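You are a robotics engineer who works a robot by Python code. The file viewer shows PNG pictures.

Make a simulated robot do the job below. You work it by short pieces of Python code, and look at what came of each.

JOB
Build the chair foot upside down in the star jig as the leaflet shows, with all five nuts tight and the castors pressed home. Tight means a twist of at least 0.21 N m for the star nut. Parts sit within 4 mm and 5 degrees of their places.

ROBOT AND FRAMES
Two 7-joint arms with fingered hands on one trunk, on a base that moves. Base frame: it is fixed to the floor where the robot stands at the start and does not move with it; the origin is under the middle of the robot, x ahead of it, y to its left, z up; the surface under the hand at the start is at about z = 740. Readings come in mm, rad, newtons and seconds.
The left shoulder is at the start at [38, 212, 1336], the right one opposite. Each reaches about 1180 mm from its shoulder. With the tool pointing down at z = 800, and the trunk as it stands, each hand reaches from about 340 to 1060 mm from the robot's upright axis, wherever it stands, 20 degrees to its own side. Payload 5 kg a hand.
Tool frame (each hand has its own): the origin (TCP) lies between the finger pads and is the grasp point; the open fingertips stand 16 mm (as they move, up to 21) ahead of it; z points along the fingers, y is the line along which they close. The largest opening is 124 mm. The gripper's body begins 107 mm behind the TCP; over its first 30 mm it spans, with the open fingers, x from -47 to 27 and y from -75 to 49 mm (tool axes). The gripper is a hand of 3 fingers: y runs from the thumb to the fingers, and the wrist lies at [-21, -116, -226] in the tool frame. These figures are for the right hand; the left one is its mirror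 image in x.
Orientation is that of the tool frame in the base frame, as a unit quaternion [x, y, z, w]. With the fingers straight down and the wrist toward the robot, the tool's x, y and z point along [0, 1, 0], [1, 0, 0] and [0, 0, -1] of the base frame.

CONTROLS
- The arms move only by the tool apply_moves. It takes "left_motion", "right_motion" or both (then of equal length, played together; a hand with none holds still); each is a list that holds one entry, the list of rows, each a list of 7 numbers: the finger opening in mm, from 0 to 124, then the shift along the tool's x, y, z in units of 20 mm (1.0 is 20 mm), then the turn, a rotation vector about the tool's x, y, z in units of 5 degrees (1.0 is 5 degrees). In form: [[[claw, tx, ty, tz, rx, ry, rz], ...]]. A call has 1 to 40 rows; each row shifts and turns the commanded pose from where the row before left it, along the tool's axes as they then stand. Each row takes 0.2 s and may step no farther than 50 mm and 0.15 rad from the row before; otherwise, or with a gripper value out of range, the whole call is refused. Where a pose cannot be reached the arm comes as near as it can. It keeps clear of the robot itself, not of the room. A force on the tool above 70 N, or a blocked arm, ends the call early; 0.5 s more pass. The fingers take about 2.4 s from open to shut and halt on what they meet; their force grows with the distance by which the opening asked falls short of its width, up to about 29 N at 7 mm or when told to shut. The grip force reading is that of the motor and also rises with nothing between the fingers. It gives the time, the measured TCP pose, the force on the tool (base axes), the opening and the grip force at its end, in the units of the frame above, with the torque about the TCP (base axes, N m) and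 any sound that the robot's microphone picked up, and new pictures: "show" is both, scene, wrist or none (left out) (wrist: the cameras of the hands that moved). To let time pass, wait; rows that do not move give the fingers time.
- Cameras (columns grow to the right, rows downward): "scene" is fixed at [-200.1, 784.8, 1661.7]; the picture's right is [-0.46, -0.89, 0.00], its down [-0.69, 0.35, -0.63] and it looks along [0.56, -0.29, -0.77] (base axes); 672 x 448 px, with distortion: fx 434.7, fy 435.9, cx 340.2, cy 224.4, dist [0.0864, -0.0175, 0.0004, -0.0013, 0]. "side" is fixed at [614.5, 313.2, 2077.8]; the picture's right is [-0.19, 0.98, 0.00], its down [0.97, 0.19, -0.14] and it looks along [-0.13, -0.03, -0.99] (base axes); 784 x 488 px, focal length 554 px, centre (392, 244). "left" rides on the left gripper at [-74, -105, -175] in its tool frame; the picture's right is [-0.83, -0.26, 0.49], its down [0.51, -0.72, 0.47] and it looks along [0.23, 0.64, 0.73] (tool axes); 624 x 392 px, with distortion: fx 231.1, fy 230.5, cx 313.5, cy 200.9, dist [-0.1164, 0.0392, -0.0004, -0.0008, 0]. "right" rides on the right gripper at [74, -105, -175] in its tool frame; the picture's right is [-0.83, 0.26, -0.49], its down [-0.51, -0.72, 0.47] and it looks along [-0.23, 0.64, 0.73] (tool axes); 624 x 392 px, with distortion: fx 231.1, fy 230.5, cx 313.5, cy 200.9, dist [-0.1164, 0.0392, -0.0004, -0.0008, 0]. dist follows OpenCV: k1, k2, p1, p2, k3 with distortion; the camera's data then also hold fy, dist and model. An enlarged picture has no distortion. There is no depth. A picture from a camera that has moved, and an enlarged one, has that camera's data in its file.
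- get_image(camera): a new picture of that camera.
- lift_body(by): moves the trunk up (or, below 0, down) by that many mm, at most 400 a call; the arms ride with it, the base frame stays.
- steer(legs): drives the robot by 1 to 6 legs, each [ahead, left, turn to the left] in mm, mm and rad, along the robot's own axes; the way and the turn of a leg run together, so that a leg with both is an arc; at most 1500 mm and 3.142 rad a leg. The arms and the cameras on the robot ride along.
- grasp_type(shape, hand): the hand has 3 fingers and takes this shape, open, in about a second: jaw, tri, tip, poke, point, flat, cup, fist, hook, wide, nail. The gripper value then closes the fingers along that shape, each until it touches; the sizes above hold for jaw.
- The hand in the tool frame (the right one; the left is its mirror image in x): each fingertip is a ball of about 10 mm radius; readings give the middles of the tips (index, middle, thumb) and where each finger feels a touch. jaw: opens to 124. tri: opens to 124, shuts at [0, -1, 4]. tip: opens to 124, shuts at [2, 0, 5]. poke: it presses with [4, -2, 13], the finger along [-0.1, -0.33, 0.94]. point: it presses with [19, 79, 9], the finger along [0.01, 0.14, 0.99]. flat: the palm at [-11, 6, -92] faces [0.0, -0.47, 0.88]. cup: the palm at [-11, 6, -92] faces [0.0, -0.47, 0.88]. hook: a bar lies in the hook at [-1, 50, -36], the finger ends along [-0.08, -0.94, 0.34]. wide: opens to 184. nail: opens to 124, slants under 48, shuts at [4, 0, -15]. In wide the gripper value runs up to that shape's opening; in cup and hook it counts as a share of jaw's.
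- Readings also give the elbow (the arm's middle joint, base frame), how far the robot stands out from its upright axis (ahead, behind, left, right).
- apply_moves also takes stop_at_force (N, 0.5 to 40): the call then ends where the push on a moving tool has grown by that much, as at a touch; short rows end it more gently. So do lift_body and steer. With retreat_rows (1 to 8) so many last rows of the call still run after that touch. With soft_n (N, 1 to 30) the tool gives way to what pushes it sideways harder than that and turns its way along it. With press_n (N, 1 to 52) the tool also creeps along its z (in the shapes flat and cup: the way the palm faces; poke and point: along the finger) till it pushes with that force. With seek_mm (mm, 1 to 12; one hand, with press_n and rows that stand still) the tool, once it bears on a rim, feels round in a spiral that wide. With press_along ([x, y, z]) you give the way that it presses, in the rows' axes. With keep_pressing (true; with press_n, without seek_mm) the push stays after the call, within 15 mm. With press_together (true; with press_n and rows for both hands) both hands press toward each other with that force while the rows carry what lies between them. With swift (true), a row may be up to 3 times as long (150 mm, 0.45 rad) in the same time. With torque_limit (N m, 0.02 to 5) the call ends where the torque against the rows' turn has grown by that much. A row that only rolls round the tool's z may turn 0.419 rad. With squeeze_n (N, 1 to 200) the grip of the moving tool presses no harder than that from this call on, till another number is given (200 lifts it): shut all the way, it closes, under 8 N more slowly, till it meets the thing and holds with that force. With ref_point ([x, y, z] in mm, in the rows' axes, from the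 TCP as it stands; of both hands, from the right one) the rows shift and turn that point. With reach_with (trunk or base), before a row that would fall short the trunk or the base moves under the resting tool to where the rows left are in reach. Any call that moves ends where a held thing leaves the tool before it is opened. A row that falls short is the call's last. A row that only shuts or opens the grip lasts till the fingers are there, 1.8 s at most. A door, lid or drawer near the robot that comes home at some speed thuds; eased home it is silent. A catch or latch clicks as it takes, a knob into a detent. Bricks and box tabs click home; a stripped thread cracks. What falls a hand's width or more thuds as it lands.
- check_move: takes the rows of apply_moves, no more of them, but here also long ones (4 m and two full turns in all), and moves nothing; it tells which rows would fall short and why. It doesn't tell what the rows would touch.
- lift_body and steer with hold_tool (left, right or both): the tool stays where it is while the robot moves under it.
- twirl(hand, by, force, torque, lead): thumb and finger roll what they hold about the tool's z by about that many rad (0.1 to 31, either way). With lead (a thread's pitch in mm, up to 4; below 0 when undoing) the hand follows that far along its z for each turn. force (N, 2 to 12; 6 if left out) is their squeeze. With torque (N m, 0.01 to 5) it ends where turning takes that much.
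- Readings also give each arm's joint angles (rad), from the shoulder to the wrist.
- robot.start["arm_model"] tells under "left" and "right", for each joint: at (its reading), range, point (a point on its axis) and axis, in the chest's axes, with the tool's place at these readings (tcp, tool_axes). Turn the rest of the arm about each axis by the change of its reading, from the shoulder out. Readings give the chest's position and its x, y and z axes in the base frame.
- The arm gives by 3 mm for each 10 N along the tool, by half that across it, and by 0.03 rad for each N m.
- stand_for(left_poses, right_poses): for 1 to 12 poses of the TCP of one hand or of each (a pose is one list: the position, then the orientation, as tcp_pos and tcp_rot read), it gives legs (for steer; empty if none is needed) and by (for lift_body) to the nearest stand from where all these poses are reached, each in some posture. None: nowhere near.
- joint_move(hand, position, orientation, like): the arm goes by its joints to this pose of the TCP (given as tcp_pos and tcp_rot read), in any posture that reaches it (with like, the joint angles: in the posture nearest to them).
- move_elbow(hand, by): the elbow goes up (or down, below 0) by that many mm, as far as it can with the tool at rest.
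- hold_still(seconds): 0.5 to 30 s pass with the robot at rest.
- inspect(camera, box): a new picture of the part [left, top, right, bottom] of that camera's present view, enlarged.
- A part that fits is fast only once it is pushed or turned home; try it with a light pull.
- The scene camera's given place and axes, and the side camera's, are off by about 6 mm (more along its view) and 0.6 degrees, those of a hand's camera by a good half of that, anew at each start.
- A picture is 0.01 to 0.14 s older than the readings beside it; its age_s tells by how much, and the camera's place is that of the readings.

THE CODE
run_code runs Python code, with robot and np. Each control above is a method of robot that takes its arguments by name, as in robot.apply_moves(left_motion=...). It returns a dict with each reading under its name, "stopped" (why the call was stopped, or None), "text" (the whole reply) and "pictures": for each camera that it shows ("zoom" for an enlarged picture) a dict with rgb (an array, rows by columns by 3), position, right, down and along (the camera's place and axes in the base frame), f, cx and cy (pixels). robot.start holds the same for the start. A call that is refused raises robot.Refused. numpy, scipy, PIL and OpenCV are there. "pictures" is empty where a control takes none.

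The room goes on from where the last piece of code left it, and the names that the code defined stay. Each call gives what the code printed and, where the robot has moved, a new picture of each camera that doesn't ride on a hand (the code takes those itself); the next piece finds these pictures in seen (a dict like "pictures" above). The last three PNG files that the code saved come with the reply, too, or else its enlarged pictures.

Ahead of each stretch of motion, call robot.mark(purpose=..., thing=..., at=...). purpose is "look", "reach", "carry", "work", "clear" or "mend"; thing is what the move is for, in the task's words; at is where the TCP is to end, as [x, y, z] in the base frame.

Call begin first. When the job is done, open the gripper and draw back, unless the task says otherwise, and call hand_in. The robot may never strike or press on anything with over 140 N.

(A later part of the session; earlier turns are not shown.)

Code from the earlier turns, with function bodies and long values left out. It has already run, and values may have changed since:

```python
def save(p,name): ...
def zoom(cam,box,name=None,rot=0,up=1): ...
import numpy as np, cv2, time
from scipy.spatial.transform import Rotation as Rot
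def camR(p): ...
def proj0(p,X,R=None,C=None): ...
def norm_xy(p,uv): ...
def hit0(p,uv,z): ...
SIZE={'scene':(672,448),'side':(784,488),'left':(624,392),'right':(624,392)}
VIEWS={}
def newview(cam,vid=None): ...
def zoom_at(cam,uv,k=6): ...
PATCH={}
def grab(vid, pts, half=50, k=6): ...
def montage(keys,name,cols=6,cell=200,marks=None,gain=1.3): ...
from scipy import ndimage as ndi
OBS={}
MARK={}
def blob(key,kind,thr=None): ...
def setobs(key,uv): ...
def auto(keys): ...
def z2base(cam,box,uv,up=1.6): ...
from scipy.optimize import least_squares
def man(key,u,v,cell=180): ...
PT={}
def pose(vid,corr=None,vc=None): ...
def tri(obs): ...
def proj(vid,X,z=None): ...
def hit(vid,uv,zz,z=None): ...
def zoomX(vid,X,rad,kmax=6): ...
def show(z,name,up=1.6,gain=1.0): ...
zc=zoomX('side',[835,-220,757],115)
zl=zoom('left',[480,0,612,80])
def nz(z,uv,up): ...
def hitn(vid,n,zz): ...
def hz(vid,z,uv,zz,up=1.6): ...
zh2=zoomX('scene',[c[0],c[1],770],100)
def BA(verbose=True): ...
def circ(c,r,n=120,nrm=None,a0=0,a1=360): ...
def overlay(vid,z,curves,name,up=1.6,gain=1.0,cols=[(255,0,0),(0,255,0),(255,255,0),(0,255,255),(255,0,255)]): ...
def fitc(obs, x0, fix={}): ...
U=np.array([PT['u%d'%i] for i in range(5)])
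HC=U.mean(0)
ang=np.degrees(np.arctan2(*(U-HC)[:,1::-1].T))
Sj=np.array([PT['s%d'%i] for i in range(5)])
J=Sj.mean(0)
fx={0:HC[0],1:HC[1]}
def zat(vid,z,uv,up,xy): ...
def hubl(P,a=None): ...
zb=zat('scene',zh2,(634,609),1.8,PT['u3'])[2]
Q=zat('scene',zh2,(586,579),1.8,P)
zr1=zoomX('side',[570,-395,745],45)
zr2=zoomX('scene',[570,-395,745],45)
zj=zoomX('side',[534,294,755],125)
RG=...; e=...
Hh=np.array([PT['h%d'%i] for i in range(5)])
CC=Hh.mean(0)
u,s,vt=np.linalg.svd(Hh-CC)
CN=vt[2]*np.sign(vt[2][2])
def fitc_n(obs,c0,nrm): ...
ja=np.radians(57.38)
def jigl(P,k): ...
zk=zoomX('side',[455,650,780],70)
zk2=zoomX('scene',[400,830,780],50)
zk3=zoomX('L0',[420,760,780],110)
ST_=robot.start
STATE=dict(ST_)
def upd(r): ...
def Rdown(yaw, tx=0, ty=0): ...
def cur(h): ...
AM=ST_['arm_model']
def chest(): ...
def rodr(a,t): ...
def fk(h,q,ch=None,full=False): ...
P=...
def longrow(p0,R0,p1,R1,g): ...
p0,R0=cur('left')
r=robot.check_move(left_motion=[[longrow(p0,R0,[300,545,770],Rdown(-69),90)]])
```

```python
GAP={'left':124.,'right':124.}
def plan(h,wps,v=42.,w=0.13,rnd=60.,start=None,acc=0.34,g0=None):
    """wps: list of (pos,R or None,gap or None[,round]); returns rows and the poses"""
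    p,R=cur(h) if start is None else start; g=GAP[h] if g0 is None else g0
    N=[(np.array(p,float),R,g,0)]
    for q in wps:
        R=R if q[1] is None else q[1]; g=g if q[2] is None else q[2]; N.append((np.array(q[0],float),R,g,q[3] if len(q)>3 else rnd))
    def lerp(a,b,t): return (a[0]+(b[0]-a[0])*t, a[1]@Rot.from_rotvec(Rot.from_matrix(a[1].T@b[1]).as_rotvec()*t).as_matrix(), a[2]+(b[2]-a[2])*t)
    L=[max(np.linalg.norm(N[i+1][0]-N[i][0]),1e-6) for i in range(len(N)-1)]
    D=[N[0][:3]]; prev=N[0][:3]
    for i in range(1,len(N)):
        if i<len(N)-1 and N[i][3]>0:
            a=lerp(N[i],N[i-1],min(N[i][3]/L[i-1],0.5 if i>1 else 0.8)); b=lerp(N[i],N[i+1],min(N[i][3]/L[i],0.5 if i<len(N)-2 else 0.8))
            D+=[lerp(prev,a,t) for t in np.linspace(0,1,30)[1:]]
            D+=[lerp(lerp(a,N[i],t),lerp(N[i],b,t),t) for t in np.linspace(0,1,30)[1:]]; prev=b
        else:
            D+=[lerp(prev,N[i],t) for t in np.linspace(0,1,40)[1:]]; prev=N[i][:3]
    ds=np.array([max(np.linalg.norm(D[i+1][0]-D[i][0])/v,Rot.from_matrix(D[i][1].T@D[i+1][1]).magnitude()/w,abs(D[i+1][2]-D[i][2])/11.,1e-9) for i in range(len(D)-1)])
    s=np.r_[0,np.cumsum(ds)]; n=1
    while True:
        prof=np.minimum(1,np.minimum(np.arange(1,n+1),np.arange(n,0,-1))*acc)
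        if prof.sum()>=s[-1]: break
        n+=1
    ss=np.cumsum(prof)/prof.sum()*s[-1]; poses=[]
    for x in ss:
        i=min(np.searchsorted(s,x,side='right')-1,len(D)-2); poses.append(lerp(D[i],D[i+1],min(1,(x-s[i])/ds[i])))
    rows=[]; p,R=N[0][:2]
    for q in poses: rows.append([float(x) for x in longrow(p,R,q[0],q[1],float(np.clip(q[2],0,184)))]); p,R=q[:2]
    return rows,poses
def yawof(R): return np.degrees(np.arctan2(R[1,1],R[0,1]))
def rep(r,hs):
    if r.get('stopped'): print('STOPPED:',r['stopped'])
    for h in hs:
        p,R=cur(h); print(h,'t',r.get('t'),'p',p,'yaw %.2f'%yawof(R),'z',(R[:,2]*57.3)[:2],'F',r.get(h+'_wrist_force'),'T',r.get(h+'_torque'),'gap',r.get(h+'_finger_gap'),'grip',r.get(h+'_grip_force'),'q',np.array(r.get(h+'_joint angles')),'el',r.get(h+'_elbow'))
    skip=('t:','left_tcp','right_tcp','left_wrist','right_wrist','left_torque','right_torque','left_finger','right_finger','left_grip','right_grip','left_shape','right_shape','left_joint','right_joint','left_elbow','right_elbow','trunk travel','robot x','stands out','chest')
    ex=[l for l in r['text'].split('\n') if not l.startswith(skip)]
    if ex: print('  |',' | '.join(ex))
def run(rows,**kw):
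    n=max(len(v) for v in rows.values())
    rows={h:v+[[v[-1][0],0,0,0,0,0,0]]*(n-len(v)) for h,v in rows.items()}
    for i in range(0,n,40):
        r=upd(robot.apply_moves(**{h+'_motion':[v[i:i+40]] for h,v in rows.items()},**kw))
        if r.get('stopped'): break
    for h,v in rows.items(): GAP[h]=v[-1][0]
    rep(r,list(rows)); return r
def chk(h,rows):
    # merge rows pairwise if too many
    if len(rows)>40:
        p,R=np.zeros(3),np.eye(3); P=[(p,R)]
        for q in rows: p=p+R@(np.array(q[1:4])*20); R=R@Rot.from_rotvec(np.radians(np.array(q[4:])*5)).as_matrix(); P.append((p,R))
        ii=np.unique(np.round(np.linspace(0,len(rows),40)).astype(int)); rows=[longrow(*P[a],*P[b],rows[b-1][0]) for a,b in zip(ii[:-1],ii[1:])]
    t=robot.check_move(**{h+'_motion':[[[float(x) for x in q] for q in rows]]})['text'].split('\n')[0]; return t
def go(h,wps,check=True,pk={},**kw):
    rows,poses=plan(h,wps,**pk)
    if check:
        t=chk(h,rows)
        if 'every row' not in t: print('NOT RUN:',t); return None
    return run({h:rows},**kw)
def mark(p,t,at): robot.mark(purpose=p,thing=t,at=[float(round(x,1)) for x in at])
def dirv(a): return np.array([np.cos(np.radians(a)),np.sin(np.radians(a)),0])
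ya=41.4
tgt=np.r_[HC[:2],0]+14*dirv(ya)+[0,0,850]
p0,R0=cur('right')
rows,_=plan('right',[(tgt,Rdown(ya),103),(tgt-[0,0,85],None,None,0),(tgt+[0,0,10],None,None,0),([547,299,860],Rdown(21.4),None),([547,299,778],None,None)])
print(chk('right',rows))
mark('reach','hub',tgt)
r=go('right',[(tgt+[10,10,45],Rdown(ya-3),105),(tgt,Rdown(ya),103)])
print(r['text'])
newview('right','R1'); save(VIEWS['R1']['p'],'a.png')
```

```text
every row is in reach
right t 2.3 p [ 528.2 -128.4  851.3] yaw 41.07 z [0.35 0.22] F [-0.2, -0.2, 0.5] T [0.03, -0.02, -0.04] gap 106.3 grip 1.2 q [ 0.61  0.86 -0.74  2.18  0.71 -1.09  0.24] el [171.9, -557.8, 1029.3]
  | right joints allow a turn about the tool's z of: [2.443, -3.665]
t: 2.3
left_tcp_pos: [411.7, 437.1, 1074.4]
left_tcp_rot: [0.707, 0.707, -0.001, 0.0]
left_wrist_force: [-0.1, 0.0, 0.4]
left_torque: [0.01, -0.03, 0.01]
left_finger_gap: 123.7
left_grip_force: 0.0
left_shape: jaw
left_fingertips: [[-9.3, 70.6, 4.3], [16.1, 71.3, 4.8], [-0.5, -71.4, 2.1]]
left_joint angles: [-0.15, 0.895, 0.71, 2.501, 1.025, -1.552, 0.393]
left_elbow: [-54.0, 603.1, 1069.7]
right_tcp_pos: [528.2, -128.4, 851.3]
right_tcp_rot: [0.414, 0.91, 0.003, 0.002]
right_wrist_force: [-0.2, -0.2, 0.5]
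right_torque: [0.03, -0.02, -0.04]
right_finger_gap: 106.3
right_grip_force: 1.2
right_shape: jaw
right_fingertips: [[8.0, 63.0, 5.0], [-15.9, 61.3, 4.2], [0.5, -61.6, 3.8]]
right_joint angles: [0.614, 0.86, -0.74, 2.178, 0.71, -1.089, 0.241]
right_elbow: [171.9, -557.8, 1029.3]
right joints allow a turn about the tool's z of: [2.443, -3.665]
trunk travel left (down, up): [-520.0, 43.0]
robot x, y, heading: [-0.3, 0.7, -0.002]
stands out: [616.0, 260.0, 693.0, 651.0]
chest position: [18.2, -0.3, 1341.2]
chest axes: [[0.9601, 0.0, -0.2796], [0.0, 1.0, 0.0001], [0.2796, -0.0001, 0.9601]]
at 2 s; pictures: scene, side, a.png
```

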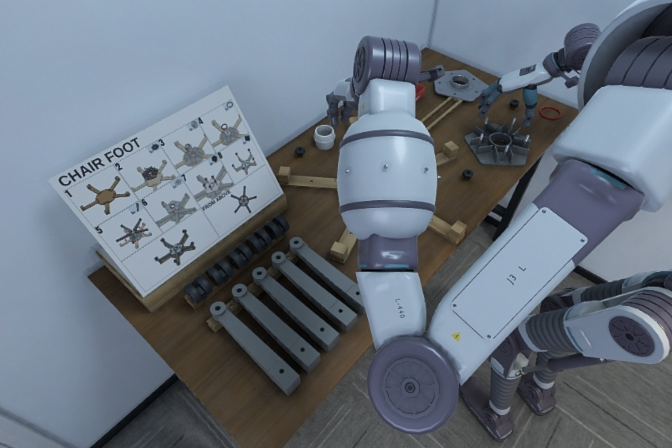

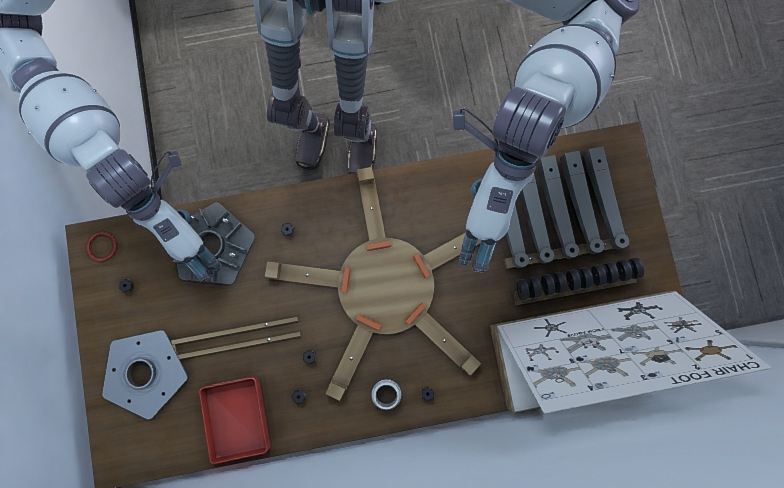

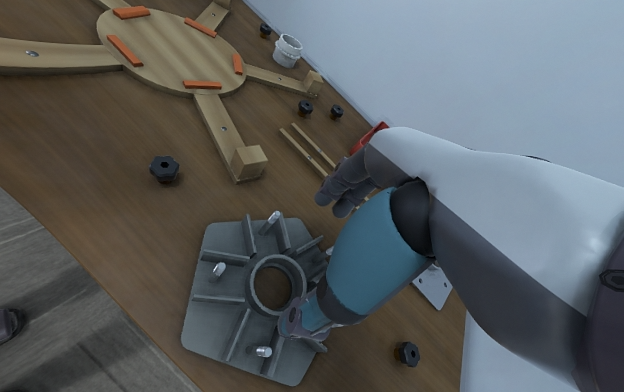

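```python
def vis(vid,names,margin=12):
    W,H=SIZE[VIEWS[vid]['cam']]; out={}
    R,C=pose(vid)
    for n in names:
        Y=(PT[n]-C)@R
        if Y[2]<=0 or np.hypot(Y[0],Y[1])/Y[2]>1.9: continue
        uv=proj(vid,PT[n])[0]
        if margin<uv[0]<W-margin and margin<uv[1]<H-margin: out[n]=uv
    return out
def addview(vid,names,name='a.png',half=70,k=6):
    K=grab(vid,vis(vid,names),half=half,k=k); auto([q for q in K if q[1][0]!='u']); montage(K,name,cols=7,cell=180,marks=MARK); return K
def drop(vid,*names):
    for n in names: OBS.pop((vid,n),None); MARK.pop((vid,n),None)
K=addview('R1',['s0','s1','s2','s3','s4','r1','r2','n1','n2','n3','n4','n5','u0','u3','u4','u2'])
z=zoomX('scene',[520,-130,850],110); show(z,'b.png',1.8,1.2); zth=z
zw=zoom('scene',[410,20,580,130]); show(zw,'c.png',1.8)
```

```text
at 2 s; pictures: a.png, b.png, c.png
```

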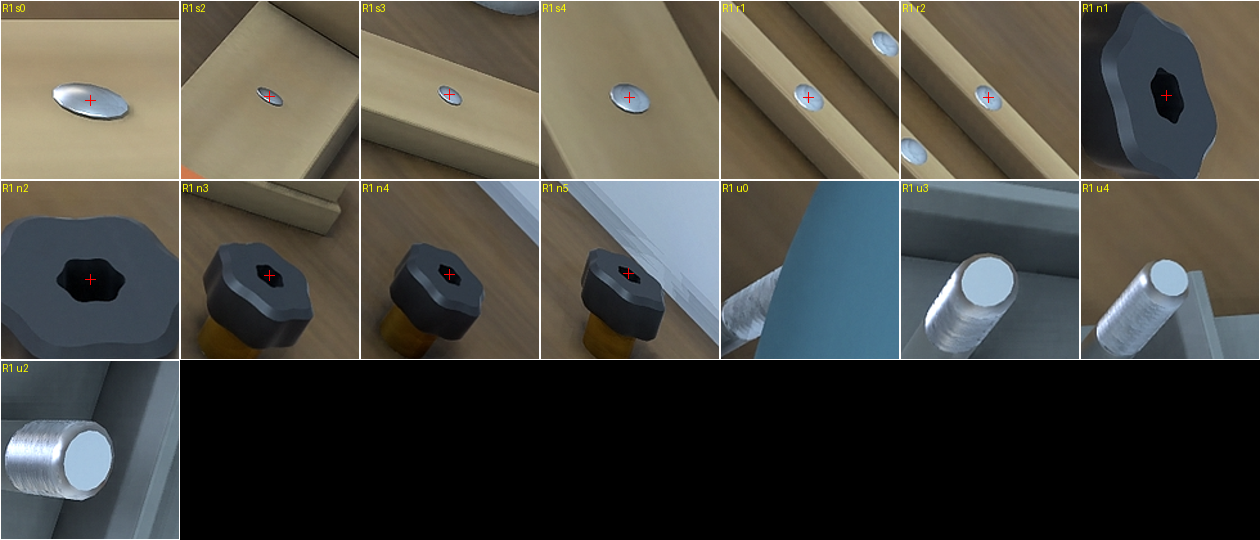

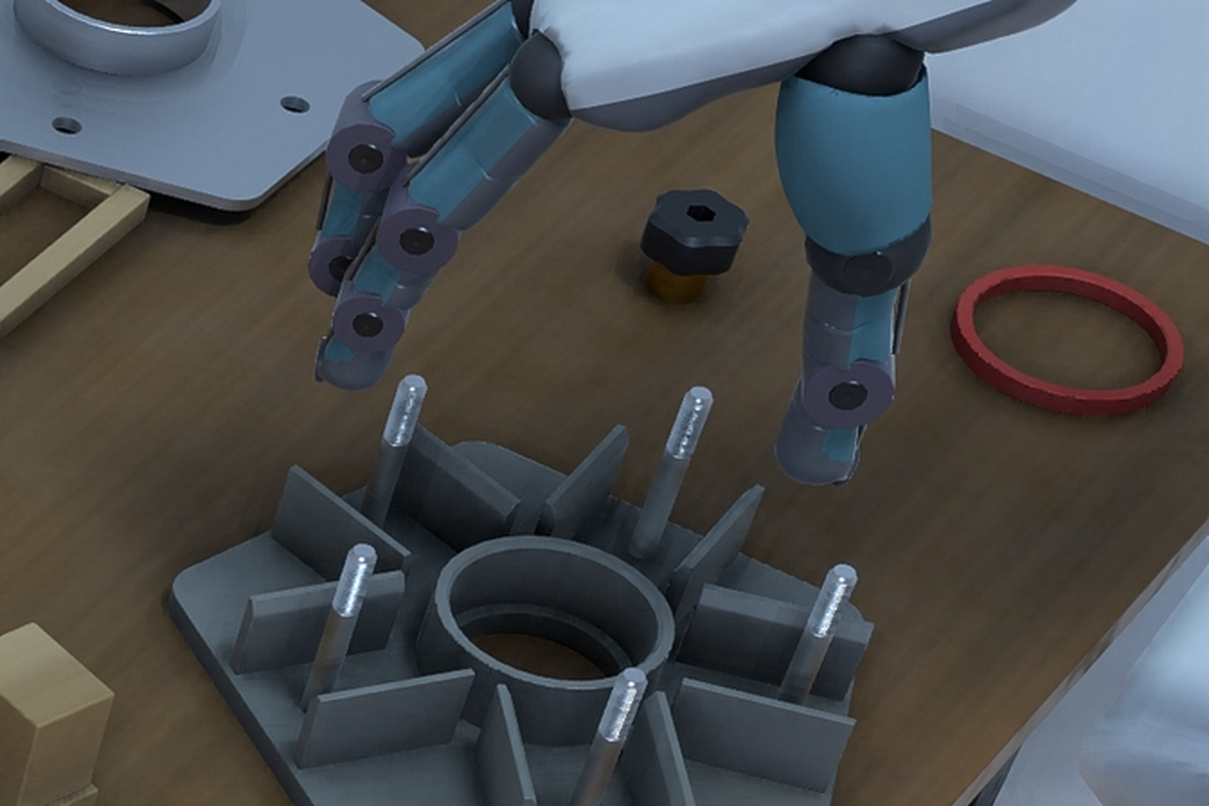

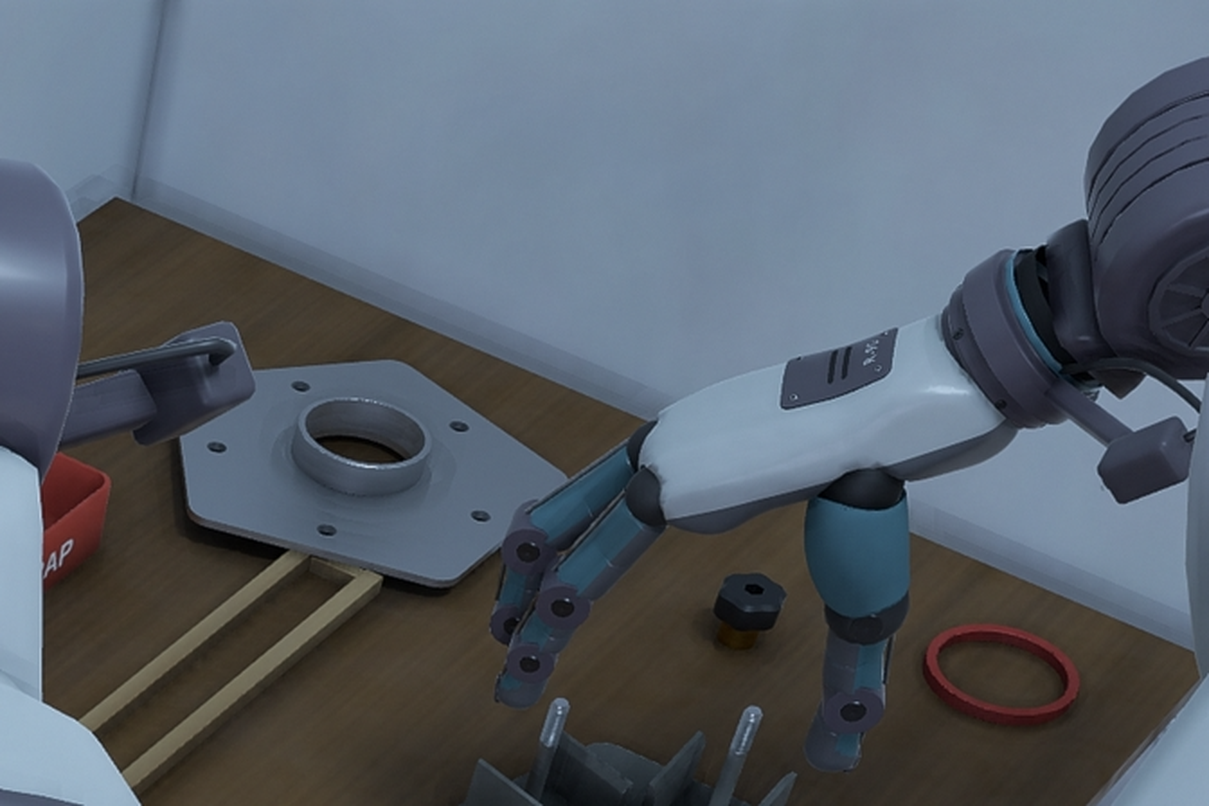

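```python
man(('R1','u3'),87.5,100); man(('R1','u4'),88.5,97); man(('R1','u2'),87.5,99)
BA(verbose=['s0','s3','u0','u1','u2','u3','u4','n1','n2'])
def tips(h):
    p,R=cur(h); return p+np.array(STATE[h+'_fingertips'])@R.T
def ball(vid,X,r):
    R,C=pose(vid); d=X-C; d/=np.linalg.norm(d); a=np.cross(d,[0,0,1.]) if abs(d[2])<.99 else np.cross(d,[1,0,0.]); a/=np.linalg.norm(a); b=np.cross(d,a); t=np.linspace(0,2*np.pi,60)[:,None]; return X+r*(a*np.cos(t)+b*np.sin(t))
p,R=cur('right')
def toolpt(h,vid,z,uv,up,x=0):
    p,R=cur(h); Rc,C=pose(vid); d=R.T@(Rc@np.r_[nz(z,uv,up),1]); c=R.T@(C-p); return c+d*(x-c[0])/d[0]
for uv in [(815,450),(858,465),(865,430),(893,395),(895,350),(908,290),(930,230),(777,440),(805,380),(808,300),(810,484)]: print(uv,toolpt('right','scene',zth,uv,1.8))
overlay('scene',zth,[ball('scene',X,10) for X in tips('right')],'a.png',1.8,1.2)
z=zoomX('R1',p,90); overlay('R1',z,[ball('R1',X,10) for X in tips('right')],'b.png',2,1.2)
tc=hz('scene',zw,(117,197),742.5,1.8); print('table corner',tc)
# wall corner: vertical line seen in scene and R0
R_,C_=pose('scene'); d1=R_@np.r_[nz(zw,(150,100),1.8),1]
R2,C2=pose('R0'); d2=R2@np.r_[norm_xy(VIEWS['R0']['p'],(545,92))[0],1]
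t=np.linalg.solve(np.c_[d1[:2],-d2[:2]],(C2-C_)[:2]); WC=(C_+t[0]*d1)[:2]; print('wall corner',WC)
print('table c1,c2',hit('side',(66,225),742.5),hit('side',(640,123),742.5))
```

```text
rms mm 0.074 cost 26.7 n 91
worst [(('scene', 'u0'), [0.3, -0.2]), (('L0', 'n5'), [-0.1, -0.3]), (('L0', 's3'), [-0.2, -0.1]), (('R0', 'u0'), [-0.2, -0.1])]
scene [-3.11 -1.   -6.3  -3.65  1.62 -4.44]
side [-3.15  7.81  3.85  0.08 -2.45  2.31]
left [ 4.6  -3.88 -3.15  0.99 -2.94 -7.16]
right [ 0.88 -2.12  2.19 -1.22 -0.26  9.22]
L0 [ 0.65 -0.55 -0.44  0.03 -0.1  -0.05]
R0 [-0.29 -0.73  0.33 -0.21  0.23  0.31]
R1 [ 0.41  0.43 -0.02  0.17 -0.24 -0.25]
n1 [ 651.65 -308.01  769.74] [1.12 1.08 2.11]
n2 [448.86  37.   769.74] [1.12 1.04 2.1 ]
s0 [358.67 224.35 753.01] [1.3  1.11 2.11]
s3 [719.47 245.86 753.01] [1.3  1.01 2.11]
u0 [ 589.64 -131.4   807.56] [1.06 1.04 2.11]
u1 [ 547.46 -202.02  807.57] [1.19 1.19 2.11]
u2 [ 467.47 -184.5   807.58] [1.04 1.04 2.11]
u3 [ 459.78 -102.42  807.56] [1.05 1.03 2.11]
u4 [535.25 -69.9  807.59] [1.05 0.99 2.1 ]
(815, 450) [  0.   -62.79   4.92]
(858, 465) [  0.   -74.78   6.38]
(865, 430) [  0.   -72.86  -4.92]
(893, 395) [  0.   -75.99 -17.57]
(895, 350) [  0.   -71.88 -31.18]
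(908, 290) [  0.   -68.94 -49.7 ]
(930, 230) [  0.   -68.15 -68.4 ]
(777, 440) [  0.   -52.49   4.64]
(805, 380) [  0.   -53.32 -15.82]
(808, 300) [  0.   -46.21 -39.98]
(810, 484) [  0.   -65.05  15.9 ]
table corner [1117.8  -269.83  742.5 ]
wall corner [1163.14 -318.24]
table c1,c2 [[ 536.42 -497.59  742.5 ]] [[ 15.89 842.91 742.5 ]]
at 2 s; pictures: a.png, b.png
```

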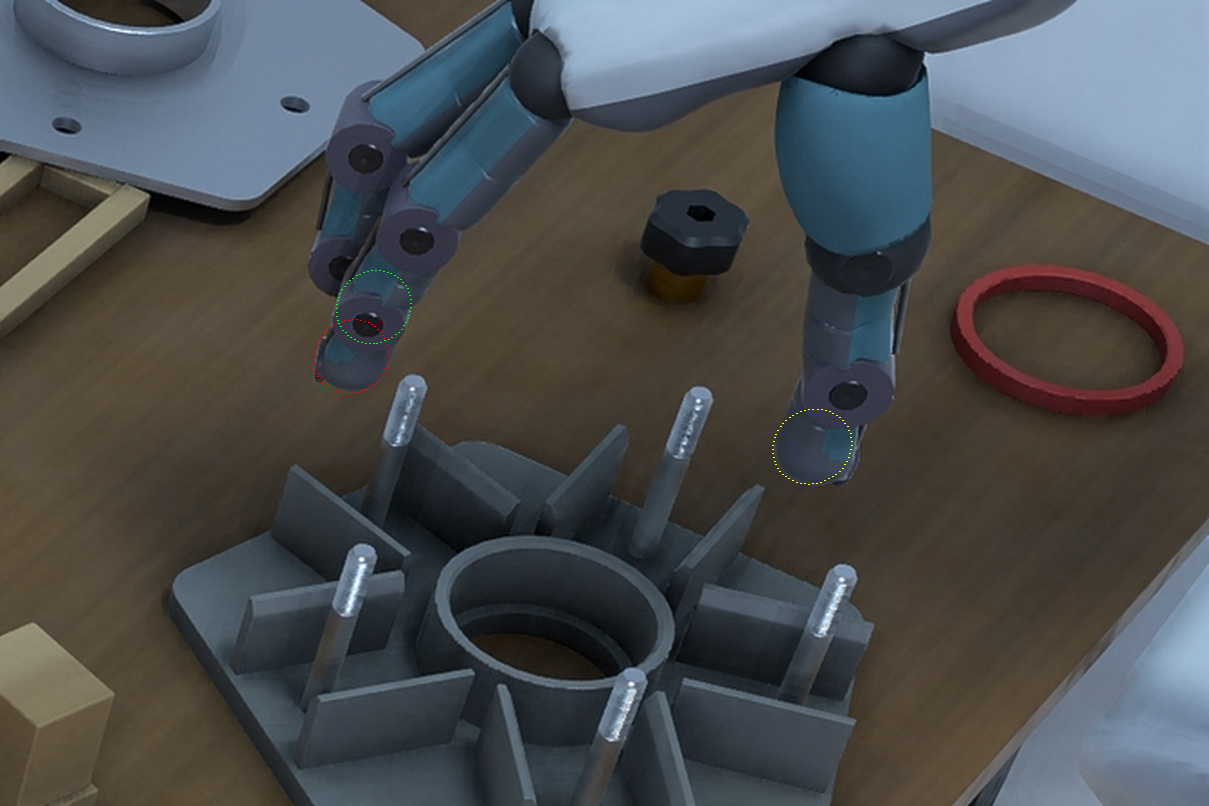

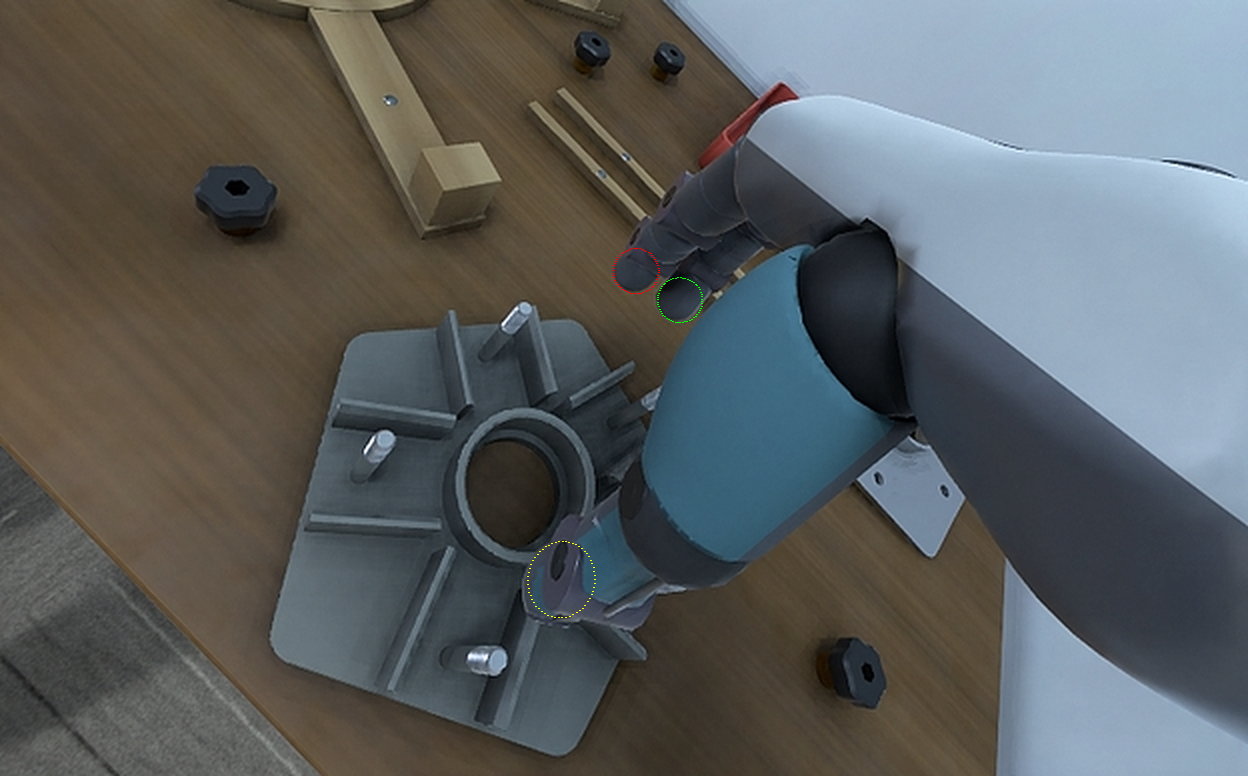

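```python
U=np.array([PT['u%d'%i] for i in range(5)]); HC=U.mean(0); ha=np.mean(np.degrees(np.arctan2(*(U-HC)[:,1::-1].T))%72); print(HC,ha)
Rg=Rdown(ha+36+2.1); tgt=np.r_[HC[:2],767.5]-Rg@np.array([-1.3,-13.1,0]); print(tgt)
mark('reach','hub',tgt)
r=go('right',[(np.r_[tgt[:2],826],Rg,103,8),(tgt,Rg,103)],pk=dict(v=14),stop_at_force=6)
print(STATE['right_fingertips'])
newview('right','R2'); p,R=cur('right'); z=zoomX('R2',p,90); show(z,'a.png',2,1.2)
```

```text
[ 519.92 -138.05  807.57] 5.390150942781555
[ 528.53 -128.09  767.5 ]
right t 6.1 p [ 529.7 -128.1  767. ] yaw 43.59 z [-0.45 -0.18] F [0.7, -0.4, -0.1] T [0.01, -0.01, -0.01] gap 103.3 grip 0.1 q [ 0.56  0.82 -0.8   2.04  0.68 -0.95  0.13] el [157.6, -546.8, 1008.4]
  | right joints allow a turn about the tool's z of: [2.618, -3.665]
[[7.8, 61.5, 4.7], [-15.9, 61.3, 4.2], [0.1, -62.7, 3.8]]
at 6 s; pictures: scene, side, a.png
```

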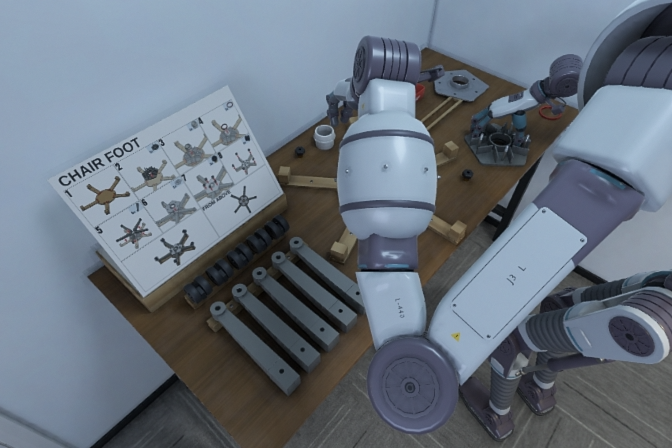

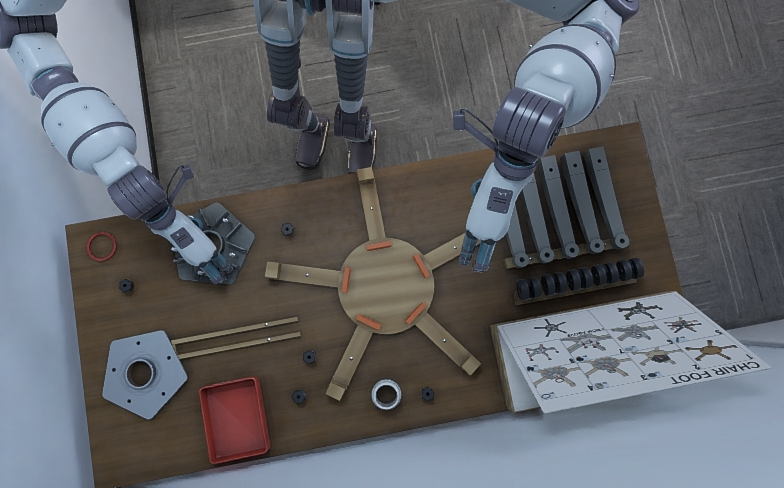

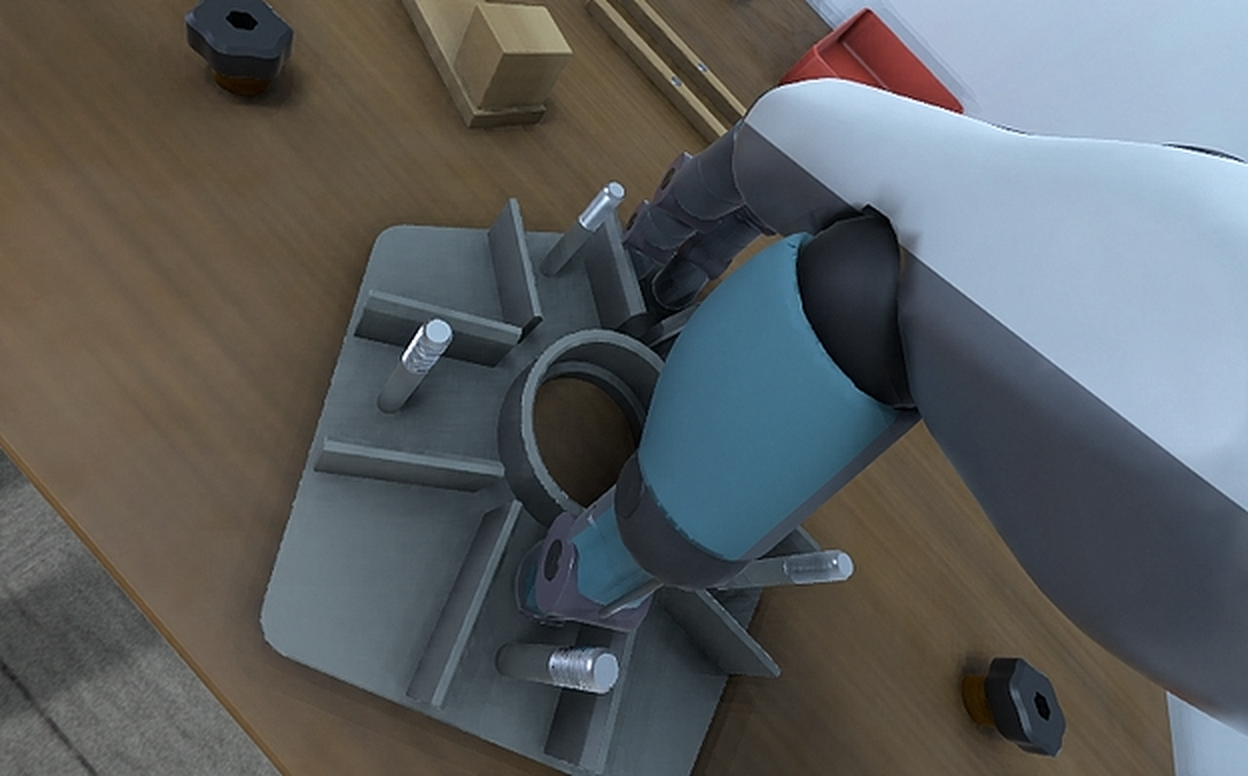

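```python
def blob_stud(key):
    a=PATCH[key]['im'].astype(float); H=a.shape[0]; c=H//2
    g=cv2.GaussianBlur(a,(0,0),0.8); gr=np.hypot(ndi.sobel(g[...,1],0),ndi.sobel(g[...,1],1))/8
    m=(gr<2.0)&(g[...,1]>np.percentile(g[...,1],70)); m=ndi.binary_opening(m,iterations=2); lab,n=ndi.label(m); yy,xx=np.mgrid[:H,:H]; best=None
    for i in range(1,n+1):
        mm=lab==i
        if mm.sum()<30 or mm[0].any() or mm[-1].any() or mm[:,0].any() or mm[:,-1].any(): continue
        d=np.hypot(xx[mm].mean()-c,yy[mm].mean()-c)/np.sqrt(mm.sum())
        if best is None or d<best[0]: best=(d,np.array([xx[mm].mean(),yy[mm].mean()]))
    return None if best is None else best[1]
def auto(keys):
    for k in keys:
        uv=blob_stud(k) if k[1][0] in 'uvw' else blob(k,'screw' if k[1][0] in 'srk' else 'hole')
        if uv is None: print('none',k); OBS.pop(k,None); MARK.pop(k,None)
        else: setobs(k,uv)
def addview(vid,names,name='a.png',half=70,k=6):
    K=grab(vid,vis(vid,names),half=half,k=k); auto(K); montage(K,name,cols=7,cell=180,marks=MARK); return K
K=addview('R2',['s3','s4','n1','n2','n3','n4','u1','u3','u4','u2'],half=80)
CMD={'left':cur('left'),'right':(np.array([529.7,-128.3,766.5]),cur('right')[1])}
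_plan=plan
def plan(h,wps,start=None,**k): return _plan(h,wps,start=CMD[h] if start is None else start,**k)
def run(rows,**kw):
    n=max(len(v) for v in rows.values())
    rows={h:v+[[v[-1][0],0,0,0,0,0,0]]*(n-len(v)) for h,v in rows.items()}
    for i in range(0,n,40):
        r=upd(robot.apply_moves(**{h+'_motion':[v[i:i+40]] for h,v in rows.items()},**kw))
        if r.get('stopped'): break
    for h,v in rows.items():
        GAP[h]=v[-1][0]; p,R=CMD[h]
        for q in v: p=p+R@(np.array(q[1:4])*20); R=R@Rot.from_rotvec(np.radians(np.array(q[4:])*5)).as_matrix()
        CMD[h]=(p,R)
        if r.get('stopped') or 'press_n' in kw or 'soft_n' in kw: CMD[h]=cur(h)
    rep(r,list(rows)); return r
def grip(h,g,n=1,**kw): return run({h:[[g,0,0,0,0,0,0]]*n},**kw)
mark('reach','hub',cur('right')[0])
r=grip('right',80); print(STATE['right_fingertips'])
```

```text
right t 7.4 p [ 529.7 -128.   766.7] yaw 43.59 z [-0.45 -0.18] F [0.8, -0.4, -0.2] T [0.01, 0.0, 0.01] gap 84.3 grip 25.5 q [ 0.56  0.82 -0.8   2.04  0.68 -0.95  0.13] el [157.3, -541.2, 1009.3]
  | left_mean force: [-0.18, 0.04, 0.32] | right_mean force: [0.18, -0.26, 0.17] | right_touch: [[11.4, 45.3, 5.2], [-19.1, 50.2, 5.2], [0.5, -44.3, 3.7]] | right joints allow a turn about the tool's z of: [2.618, -3.665]
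[[5.7, 50.2, 4.6], [-13.4, 54.6, 4.5], [1.5, -52.3, 3.7]]
at 7 s; pictures: scene, side, a.png
```

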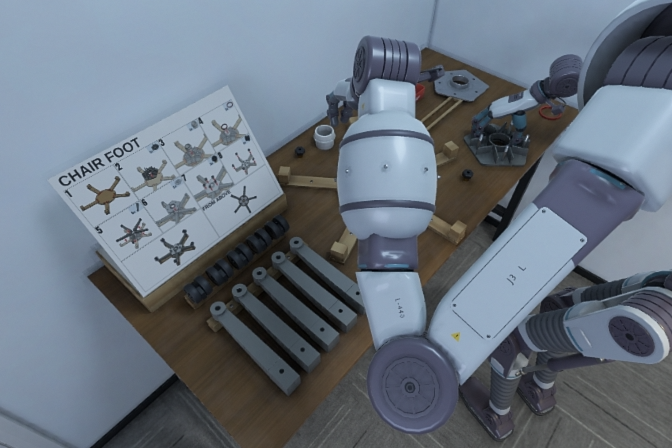

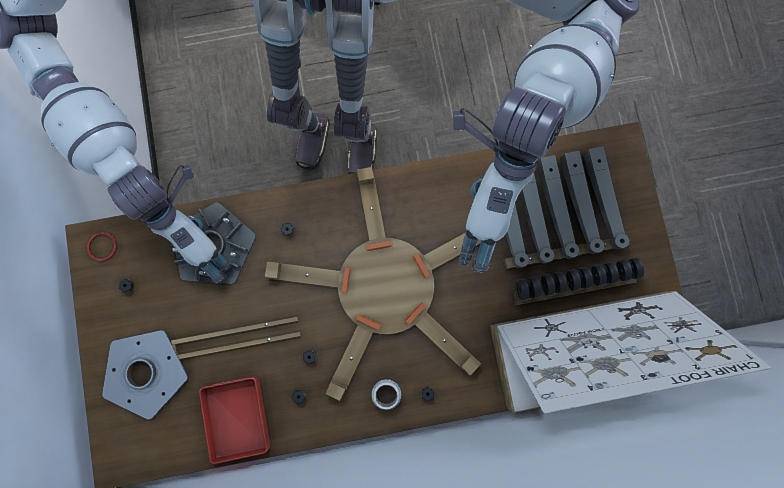

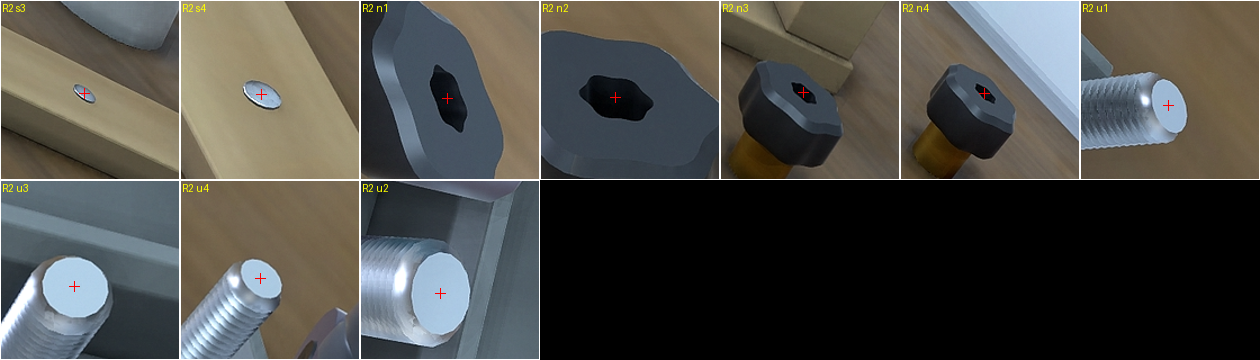

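```python
BA(verbose=['s0','u0','n1'])
Sj=np.array([PT['s%d'%i] for i in range(5)]); J=Sj.mean(0); JA=np.mean(np.degrees(np.arctan2(*(Sj-J)[:,1::-1].T))%72); print(J,JA)
def penta(r,z=0,a0=0): return np.array([r*dirv(a0+72*k)+[0,0,z] for k in range(5)])
def Rz(a): return Rot.from_euler('z',a,degrees=True).as_matrix()
def fitpose(model,obs,p0,R0,sp=10,sr=3):
    # model: name->local xyz ; obs: list of (vid,name,norm xy)
    def res(x):
        R=Rot.from_rotvec(np.radians(x[3:])).as_matrix()@R0; p=p0+x[:3]; o=[]
        for vid,n,xy in obs:
            Rc,C=pose(vid); Y=(p+R@model[n]-C)@Rc; o+=list((Y[:2]/Y[2]-xy)*Y[2]/(0.5 if vid in('side','scene') else 0.2))
        return np.r_[o,x[:3]/sp,x[3:]/sr]
    s=least_squares(res,np.zeros(6)); x=s.x
    print('fit res',np.abs(s.fun[:-6]).max().round(2),'delta',x)
    return p0+x[:3],Rot.from_rotvec(np.radians(x[3:])).as_matrix()@R0
def seepart(model,p0,R0,vids,kind,name='a.png',half=80):
    K=[]
    for vid in vids:
        names=[]
        for n,X in model.items(): PT['_'+n]=p0+R0@X; names.append('_'+n)
        K+=grab(vid,vis(vid,names),half=half if vid not in('side','scene') else 40)
        for n in names: PT.pop(n)
    obs=[]
    for k in K:
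        uv=blob_stud(k) if kind=='stud' else blob(k,'hole',0.7 if kind=='hole7' else None); MARK.pop(k,None)
        if uv is not None:
            P=PATCH[k]; MARK[k]=uv; obs.append((k[0],k[1][1:],np.array([(uv[0]+0.5-P['cx'])/P['f'],(uv[1]+0.5-P['cy'])/P['f']])))
    montage(K,name,cols=7,cell=180,marks=MARK); return obs
HM={'u%d'%i:np.array(70*dirv(-72*i)+[0,0,66]) for i in range(5)}
U=np.array([PT['u%d'%i] for i in range(5)]); HC=U.mean(0); TZ=HC[2]-66; print('table',TZ)
hp,hR=np.r_[HC[:2],TZ]+4.5*dirv(43.5),Rz(ha)
p,R=cur('right'); rel=(R.T@(hp-p),R.T@hR)
def tool_for(rel,p,R): Rt=R@rel[1].T; return p-Rt@rel[0],Rt
tp,tR=tool_for(rel,np.r_[J[:2],TZ+42],Rz(JA-72)); print(tp,yawof(tR))
mark('carry','hub',tp)
p,R=CMD['right']
r=go('right',[(p+[0,0,85],None,None,50),(tp+[0,0,45],tR,None,50),(tp,tR,None)],pk=dict(v=36))
print(STATE['right_fingertips'])
newview('right','R3'); p,R=cur('right'); z=zoomX('R3',p,110); show(z,'b.png',2,1.2)
ob=seepart(HM,p+R@rel[0],R@rel[1],['R3','side'],'stud',half=110)
```

```text
rms mm 0.078 cost 40.0 n 101
worst [(('scene', 'u1'), [0.1, -0.3]), (('scene', 'u0'), [0.3, -0.2]), (('L0', 'n5'), [-0.1, -0.3]), (('scene', 'n2'), [0.0, 0.3])]
scene [-2.96 -0.74 -6.17 -3.31  1.34 -4.13]
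side [-3.32  7.8   4.13 -0.8  -2.61  2.23]
left [ 4.84 -3.67 -3.1   1.53 -3.4  -7.18]
right [ 0.9  -1.8   3.   -0.27 -0.05  9.54]
L0 [ 0.68 -0.52 -0.44  0.05 -0.11 -0.05]
R0 [-0.55 -1.04 -0.23 -0.27  0.31  0.37]
R1 [ 0.07 -0.17 -0.53 -0.14  0.29 -0.71]
R2 [ 0.6   0.96  1.17  0.41 -0.6   0.4 ]
n1 [ 651.77 -308.97  769.7 ] [0.99 0.98 2.1 ]
s0 [358.86 223.53 753.  ] [1.2  1.06 2.09]
u0 [ 589.8  -132.41  807.51] [0.94 0.95 2.09]
[535.82 292.81 752.99] 57.38092913244522
table 741.5161375089688
[544.49 298.21 808.7 ] 23.579260241441826
right t 11.3 p [543.2 298.1 810. ] yaw 23.67 z [-0.25  0.03] F [0.2, 0.4, -4.6] T [0.01, -0.03, 0.0] gap 86.7 grip 27.7 q [ 0.81 -0.02 -1.13  1.66  0.03 -1.43  0.79] el [291.3, -167.8, 926.9]
  | right_touch: [[12.2, 47.1, 5.4], [-19.3, 50.9, 5.0], [-0.3, -45.5, 3.9]] | right joints allow a turn about the tool's z of: [1.222, -3.491]
[[6.2, 49.7, 5.8], [-14.6, 55.1, 5.6], [-0.4, -51.2, 3.9]]
at 11 s; pictures: scene, side, b.png, a.png
```

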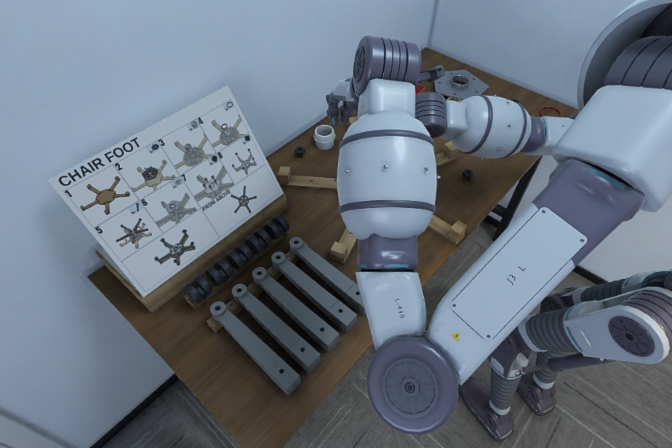

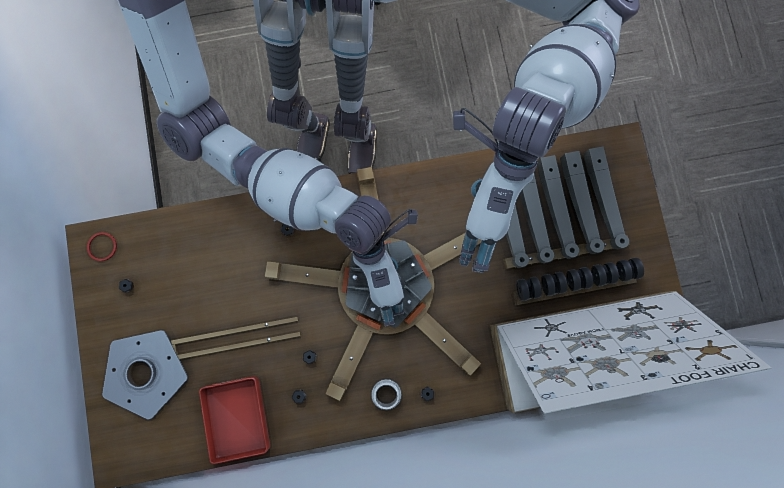

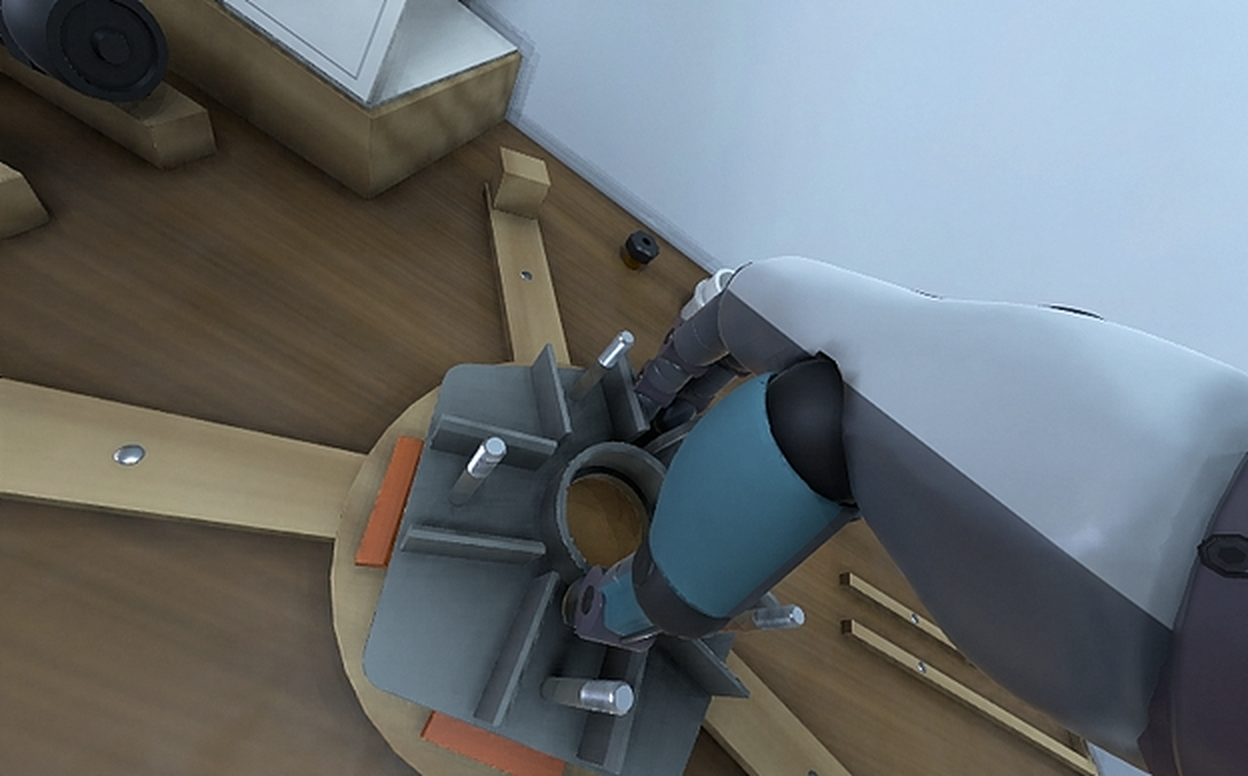

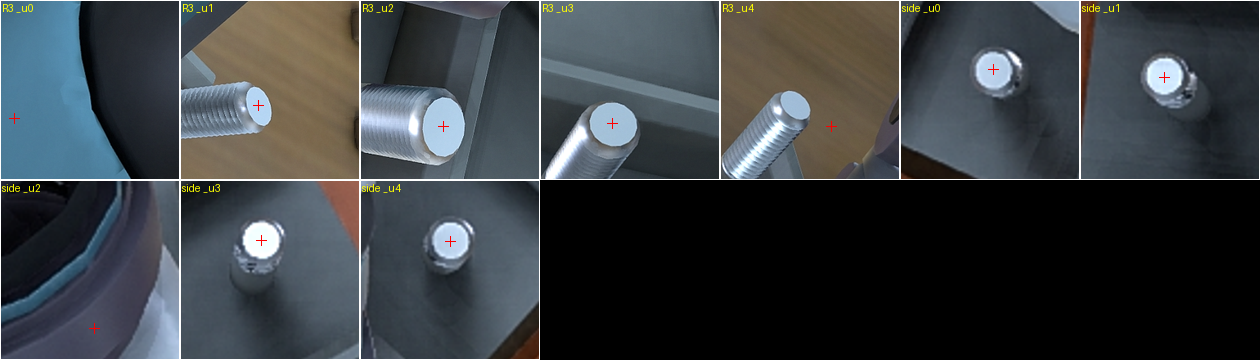

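```python
def fixob(ob,rm=(),add={}):
    ob=[o for o in ob if (o[0],o[1]) not in rm and (o[0],o[1]) not in add]
    for (vid,n),(u,v) in add.items():
        P=PATCH[(vid,'_'+n)]; s=180/P['im'].shape[0]; ob.append((vid,n,np.array([((u+0.5)/s-P['cx'])/P['f'],((v+0.5)/s-P['cy'])/P['f']])))
    return ob
ob=fixob(ob,[('R3','u0'),('side','u2')],{('R3','u4'):(75.5,105)})
K=addview('R3',['s0','s1','s2','r1','r2','n5','k1','t0','t1'],'a.png')
p,R=cur('right'); hp2,hR2=fitpose(HM,ob,p+R@rel[0],R@rel[1]); print(hp2,hR2[:,2]*57.3,np.degrees(np.arctan2(hR2[1,0],hR2[0,0]))%72)
hp3,hR3=fitpose(HM,[o for o in ob if o[0]=='R3'],p+R@rel[0],R@rel[1]); print(hp3,hR3[:,2]*57.3)
```

```text
none ('R3', 's1')
fit res 0.59 delta [-3.42 -0.38 -1.68  0.87  0.1   1.16]
[531.23 292.33 783.09] [-0.12 -0.92 57.29] 58.62751422239206
fit res 0.16 delta [-3.33 -0.4  -1.74  0.86  0.07  1.16]
[531.31 292.3  783.04] [-0.15 -0.91 57.29]
at 11 s; pictures: a.png
```

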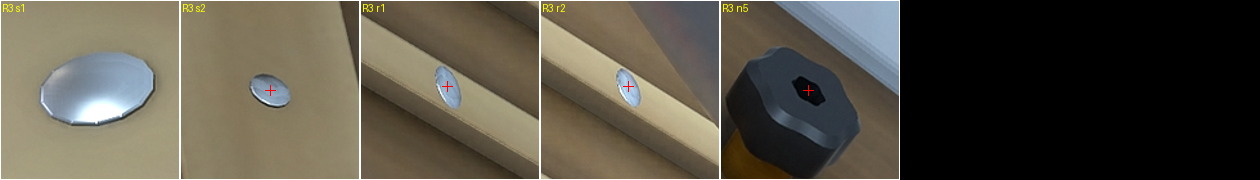

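```python
man(('R3','s1'),97,88)
def corr_to(h,pp,pR,tp,tR):
    # commanded tool pose that brings the part from (pp,pR) to (tp,tR)
    p,R=CMD[h]; pm,Rm=cur(h); D=tR@pR.T
    return p+(tp+D@(pm-pp))-pm, D@R
a,Ra=corr_to('right',hp2,hR2,np.r_[J[:2],766],Rz(JA-72))
b=a-[0,0,16]
mark('carry','hub',b)
r=go('right',[(a,Ra,None,4),(b,Ra,None)],pk=dict(v=8),stop_at_force=4)
p,R=cur('right'); newview('right','R4'); z=zoomX('R4',p,110); show(z,'b.png',2,1.2)
ob=seepart(HM,np.r_[J[:2],753],Rz(JA-72),['R4','side'],'stud',half=110)
```

```text
STOPPED: stopped in row 7 (right hand): the force on the tool changed by as much as was asked; the commanded pose now lies on the row's line, as far along as the tool got
right t 13.6 p [549.4 299.9 780. ] yaw 22.33 z [-0.26 -0.79] F [-0.1, -0.2, -2.6] T [0.0, 0.04, 0.0] gap 87.3 grip 28.7 q [ 0.79 -0.03 -1.14  1.6  -0.01 -1.39  0.81] el [286.5, -165.8, 927.1]
  | right_touch: [[12.0, 47.0, 4.7], [-19.1, 51.5, 4.9], [-0.6, -45.3, 4.1]] | right joints allow a turn about the tool's z of: [1.396, -2.967] | stopped in row 7 (right hand): the force on the tool changed by as much as was asked; the commanded pose now lies on the row's line, as far along as the tool got
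at 14 s; pictures: scene, side, b.png, a.png
```

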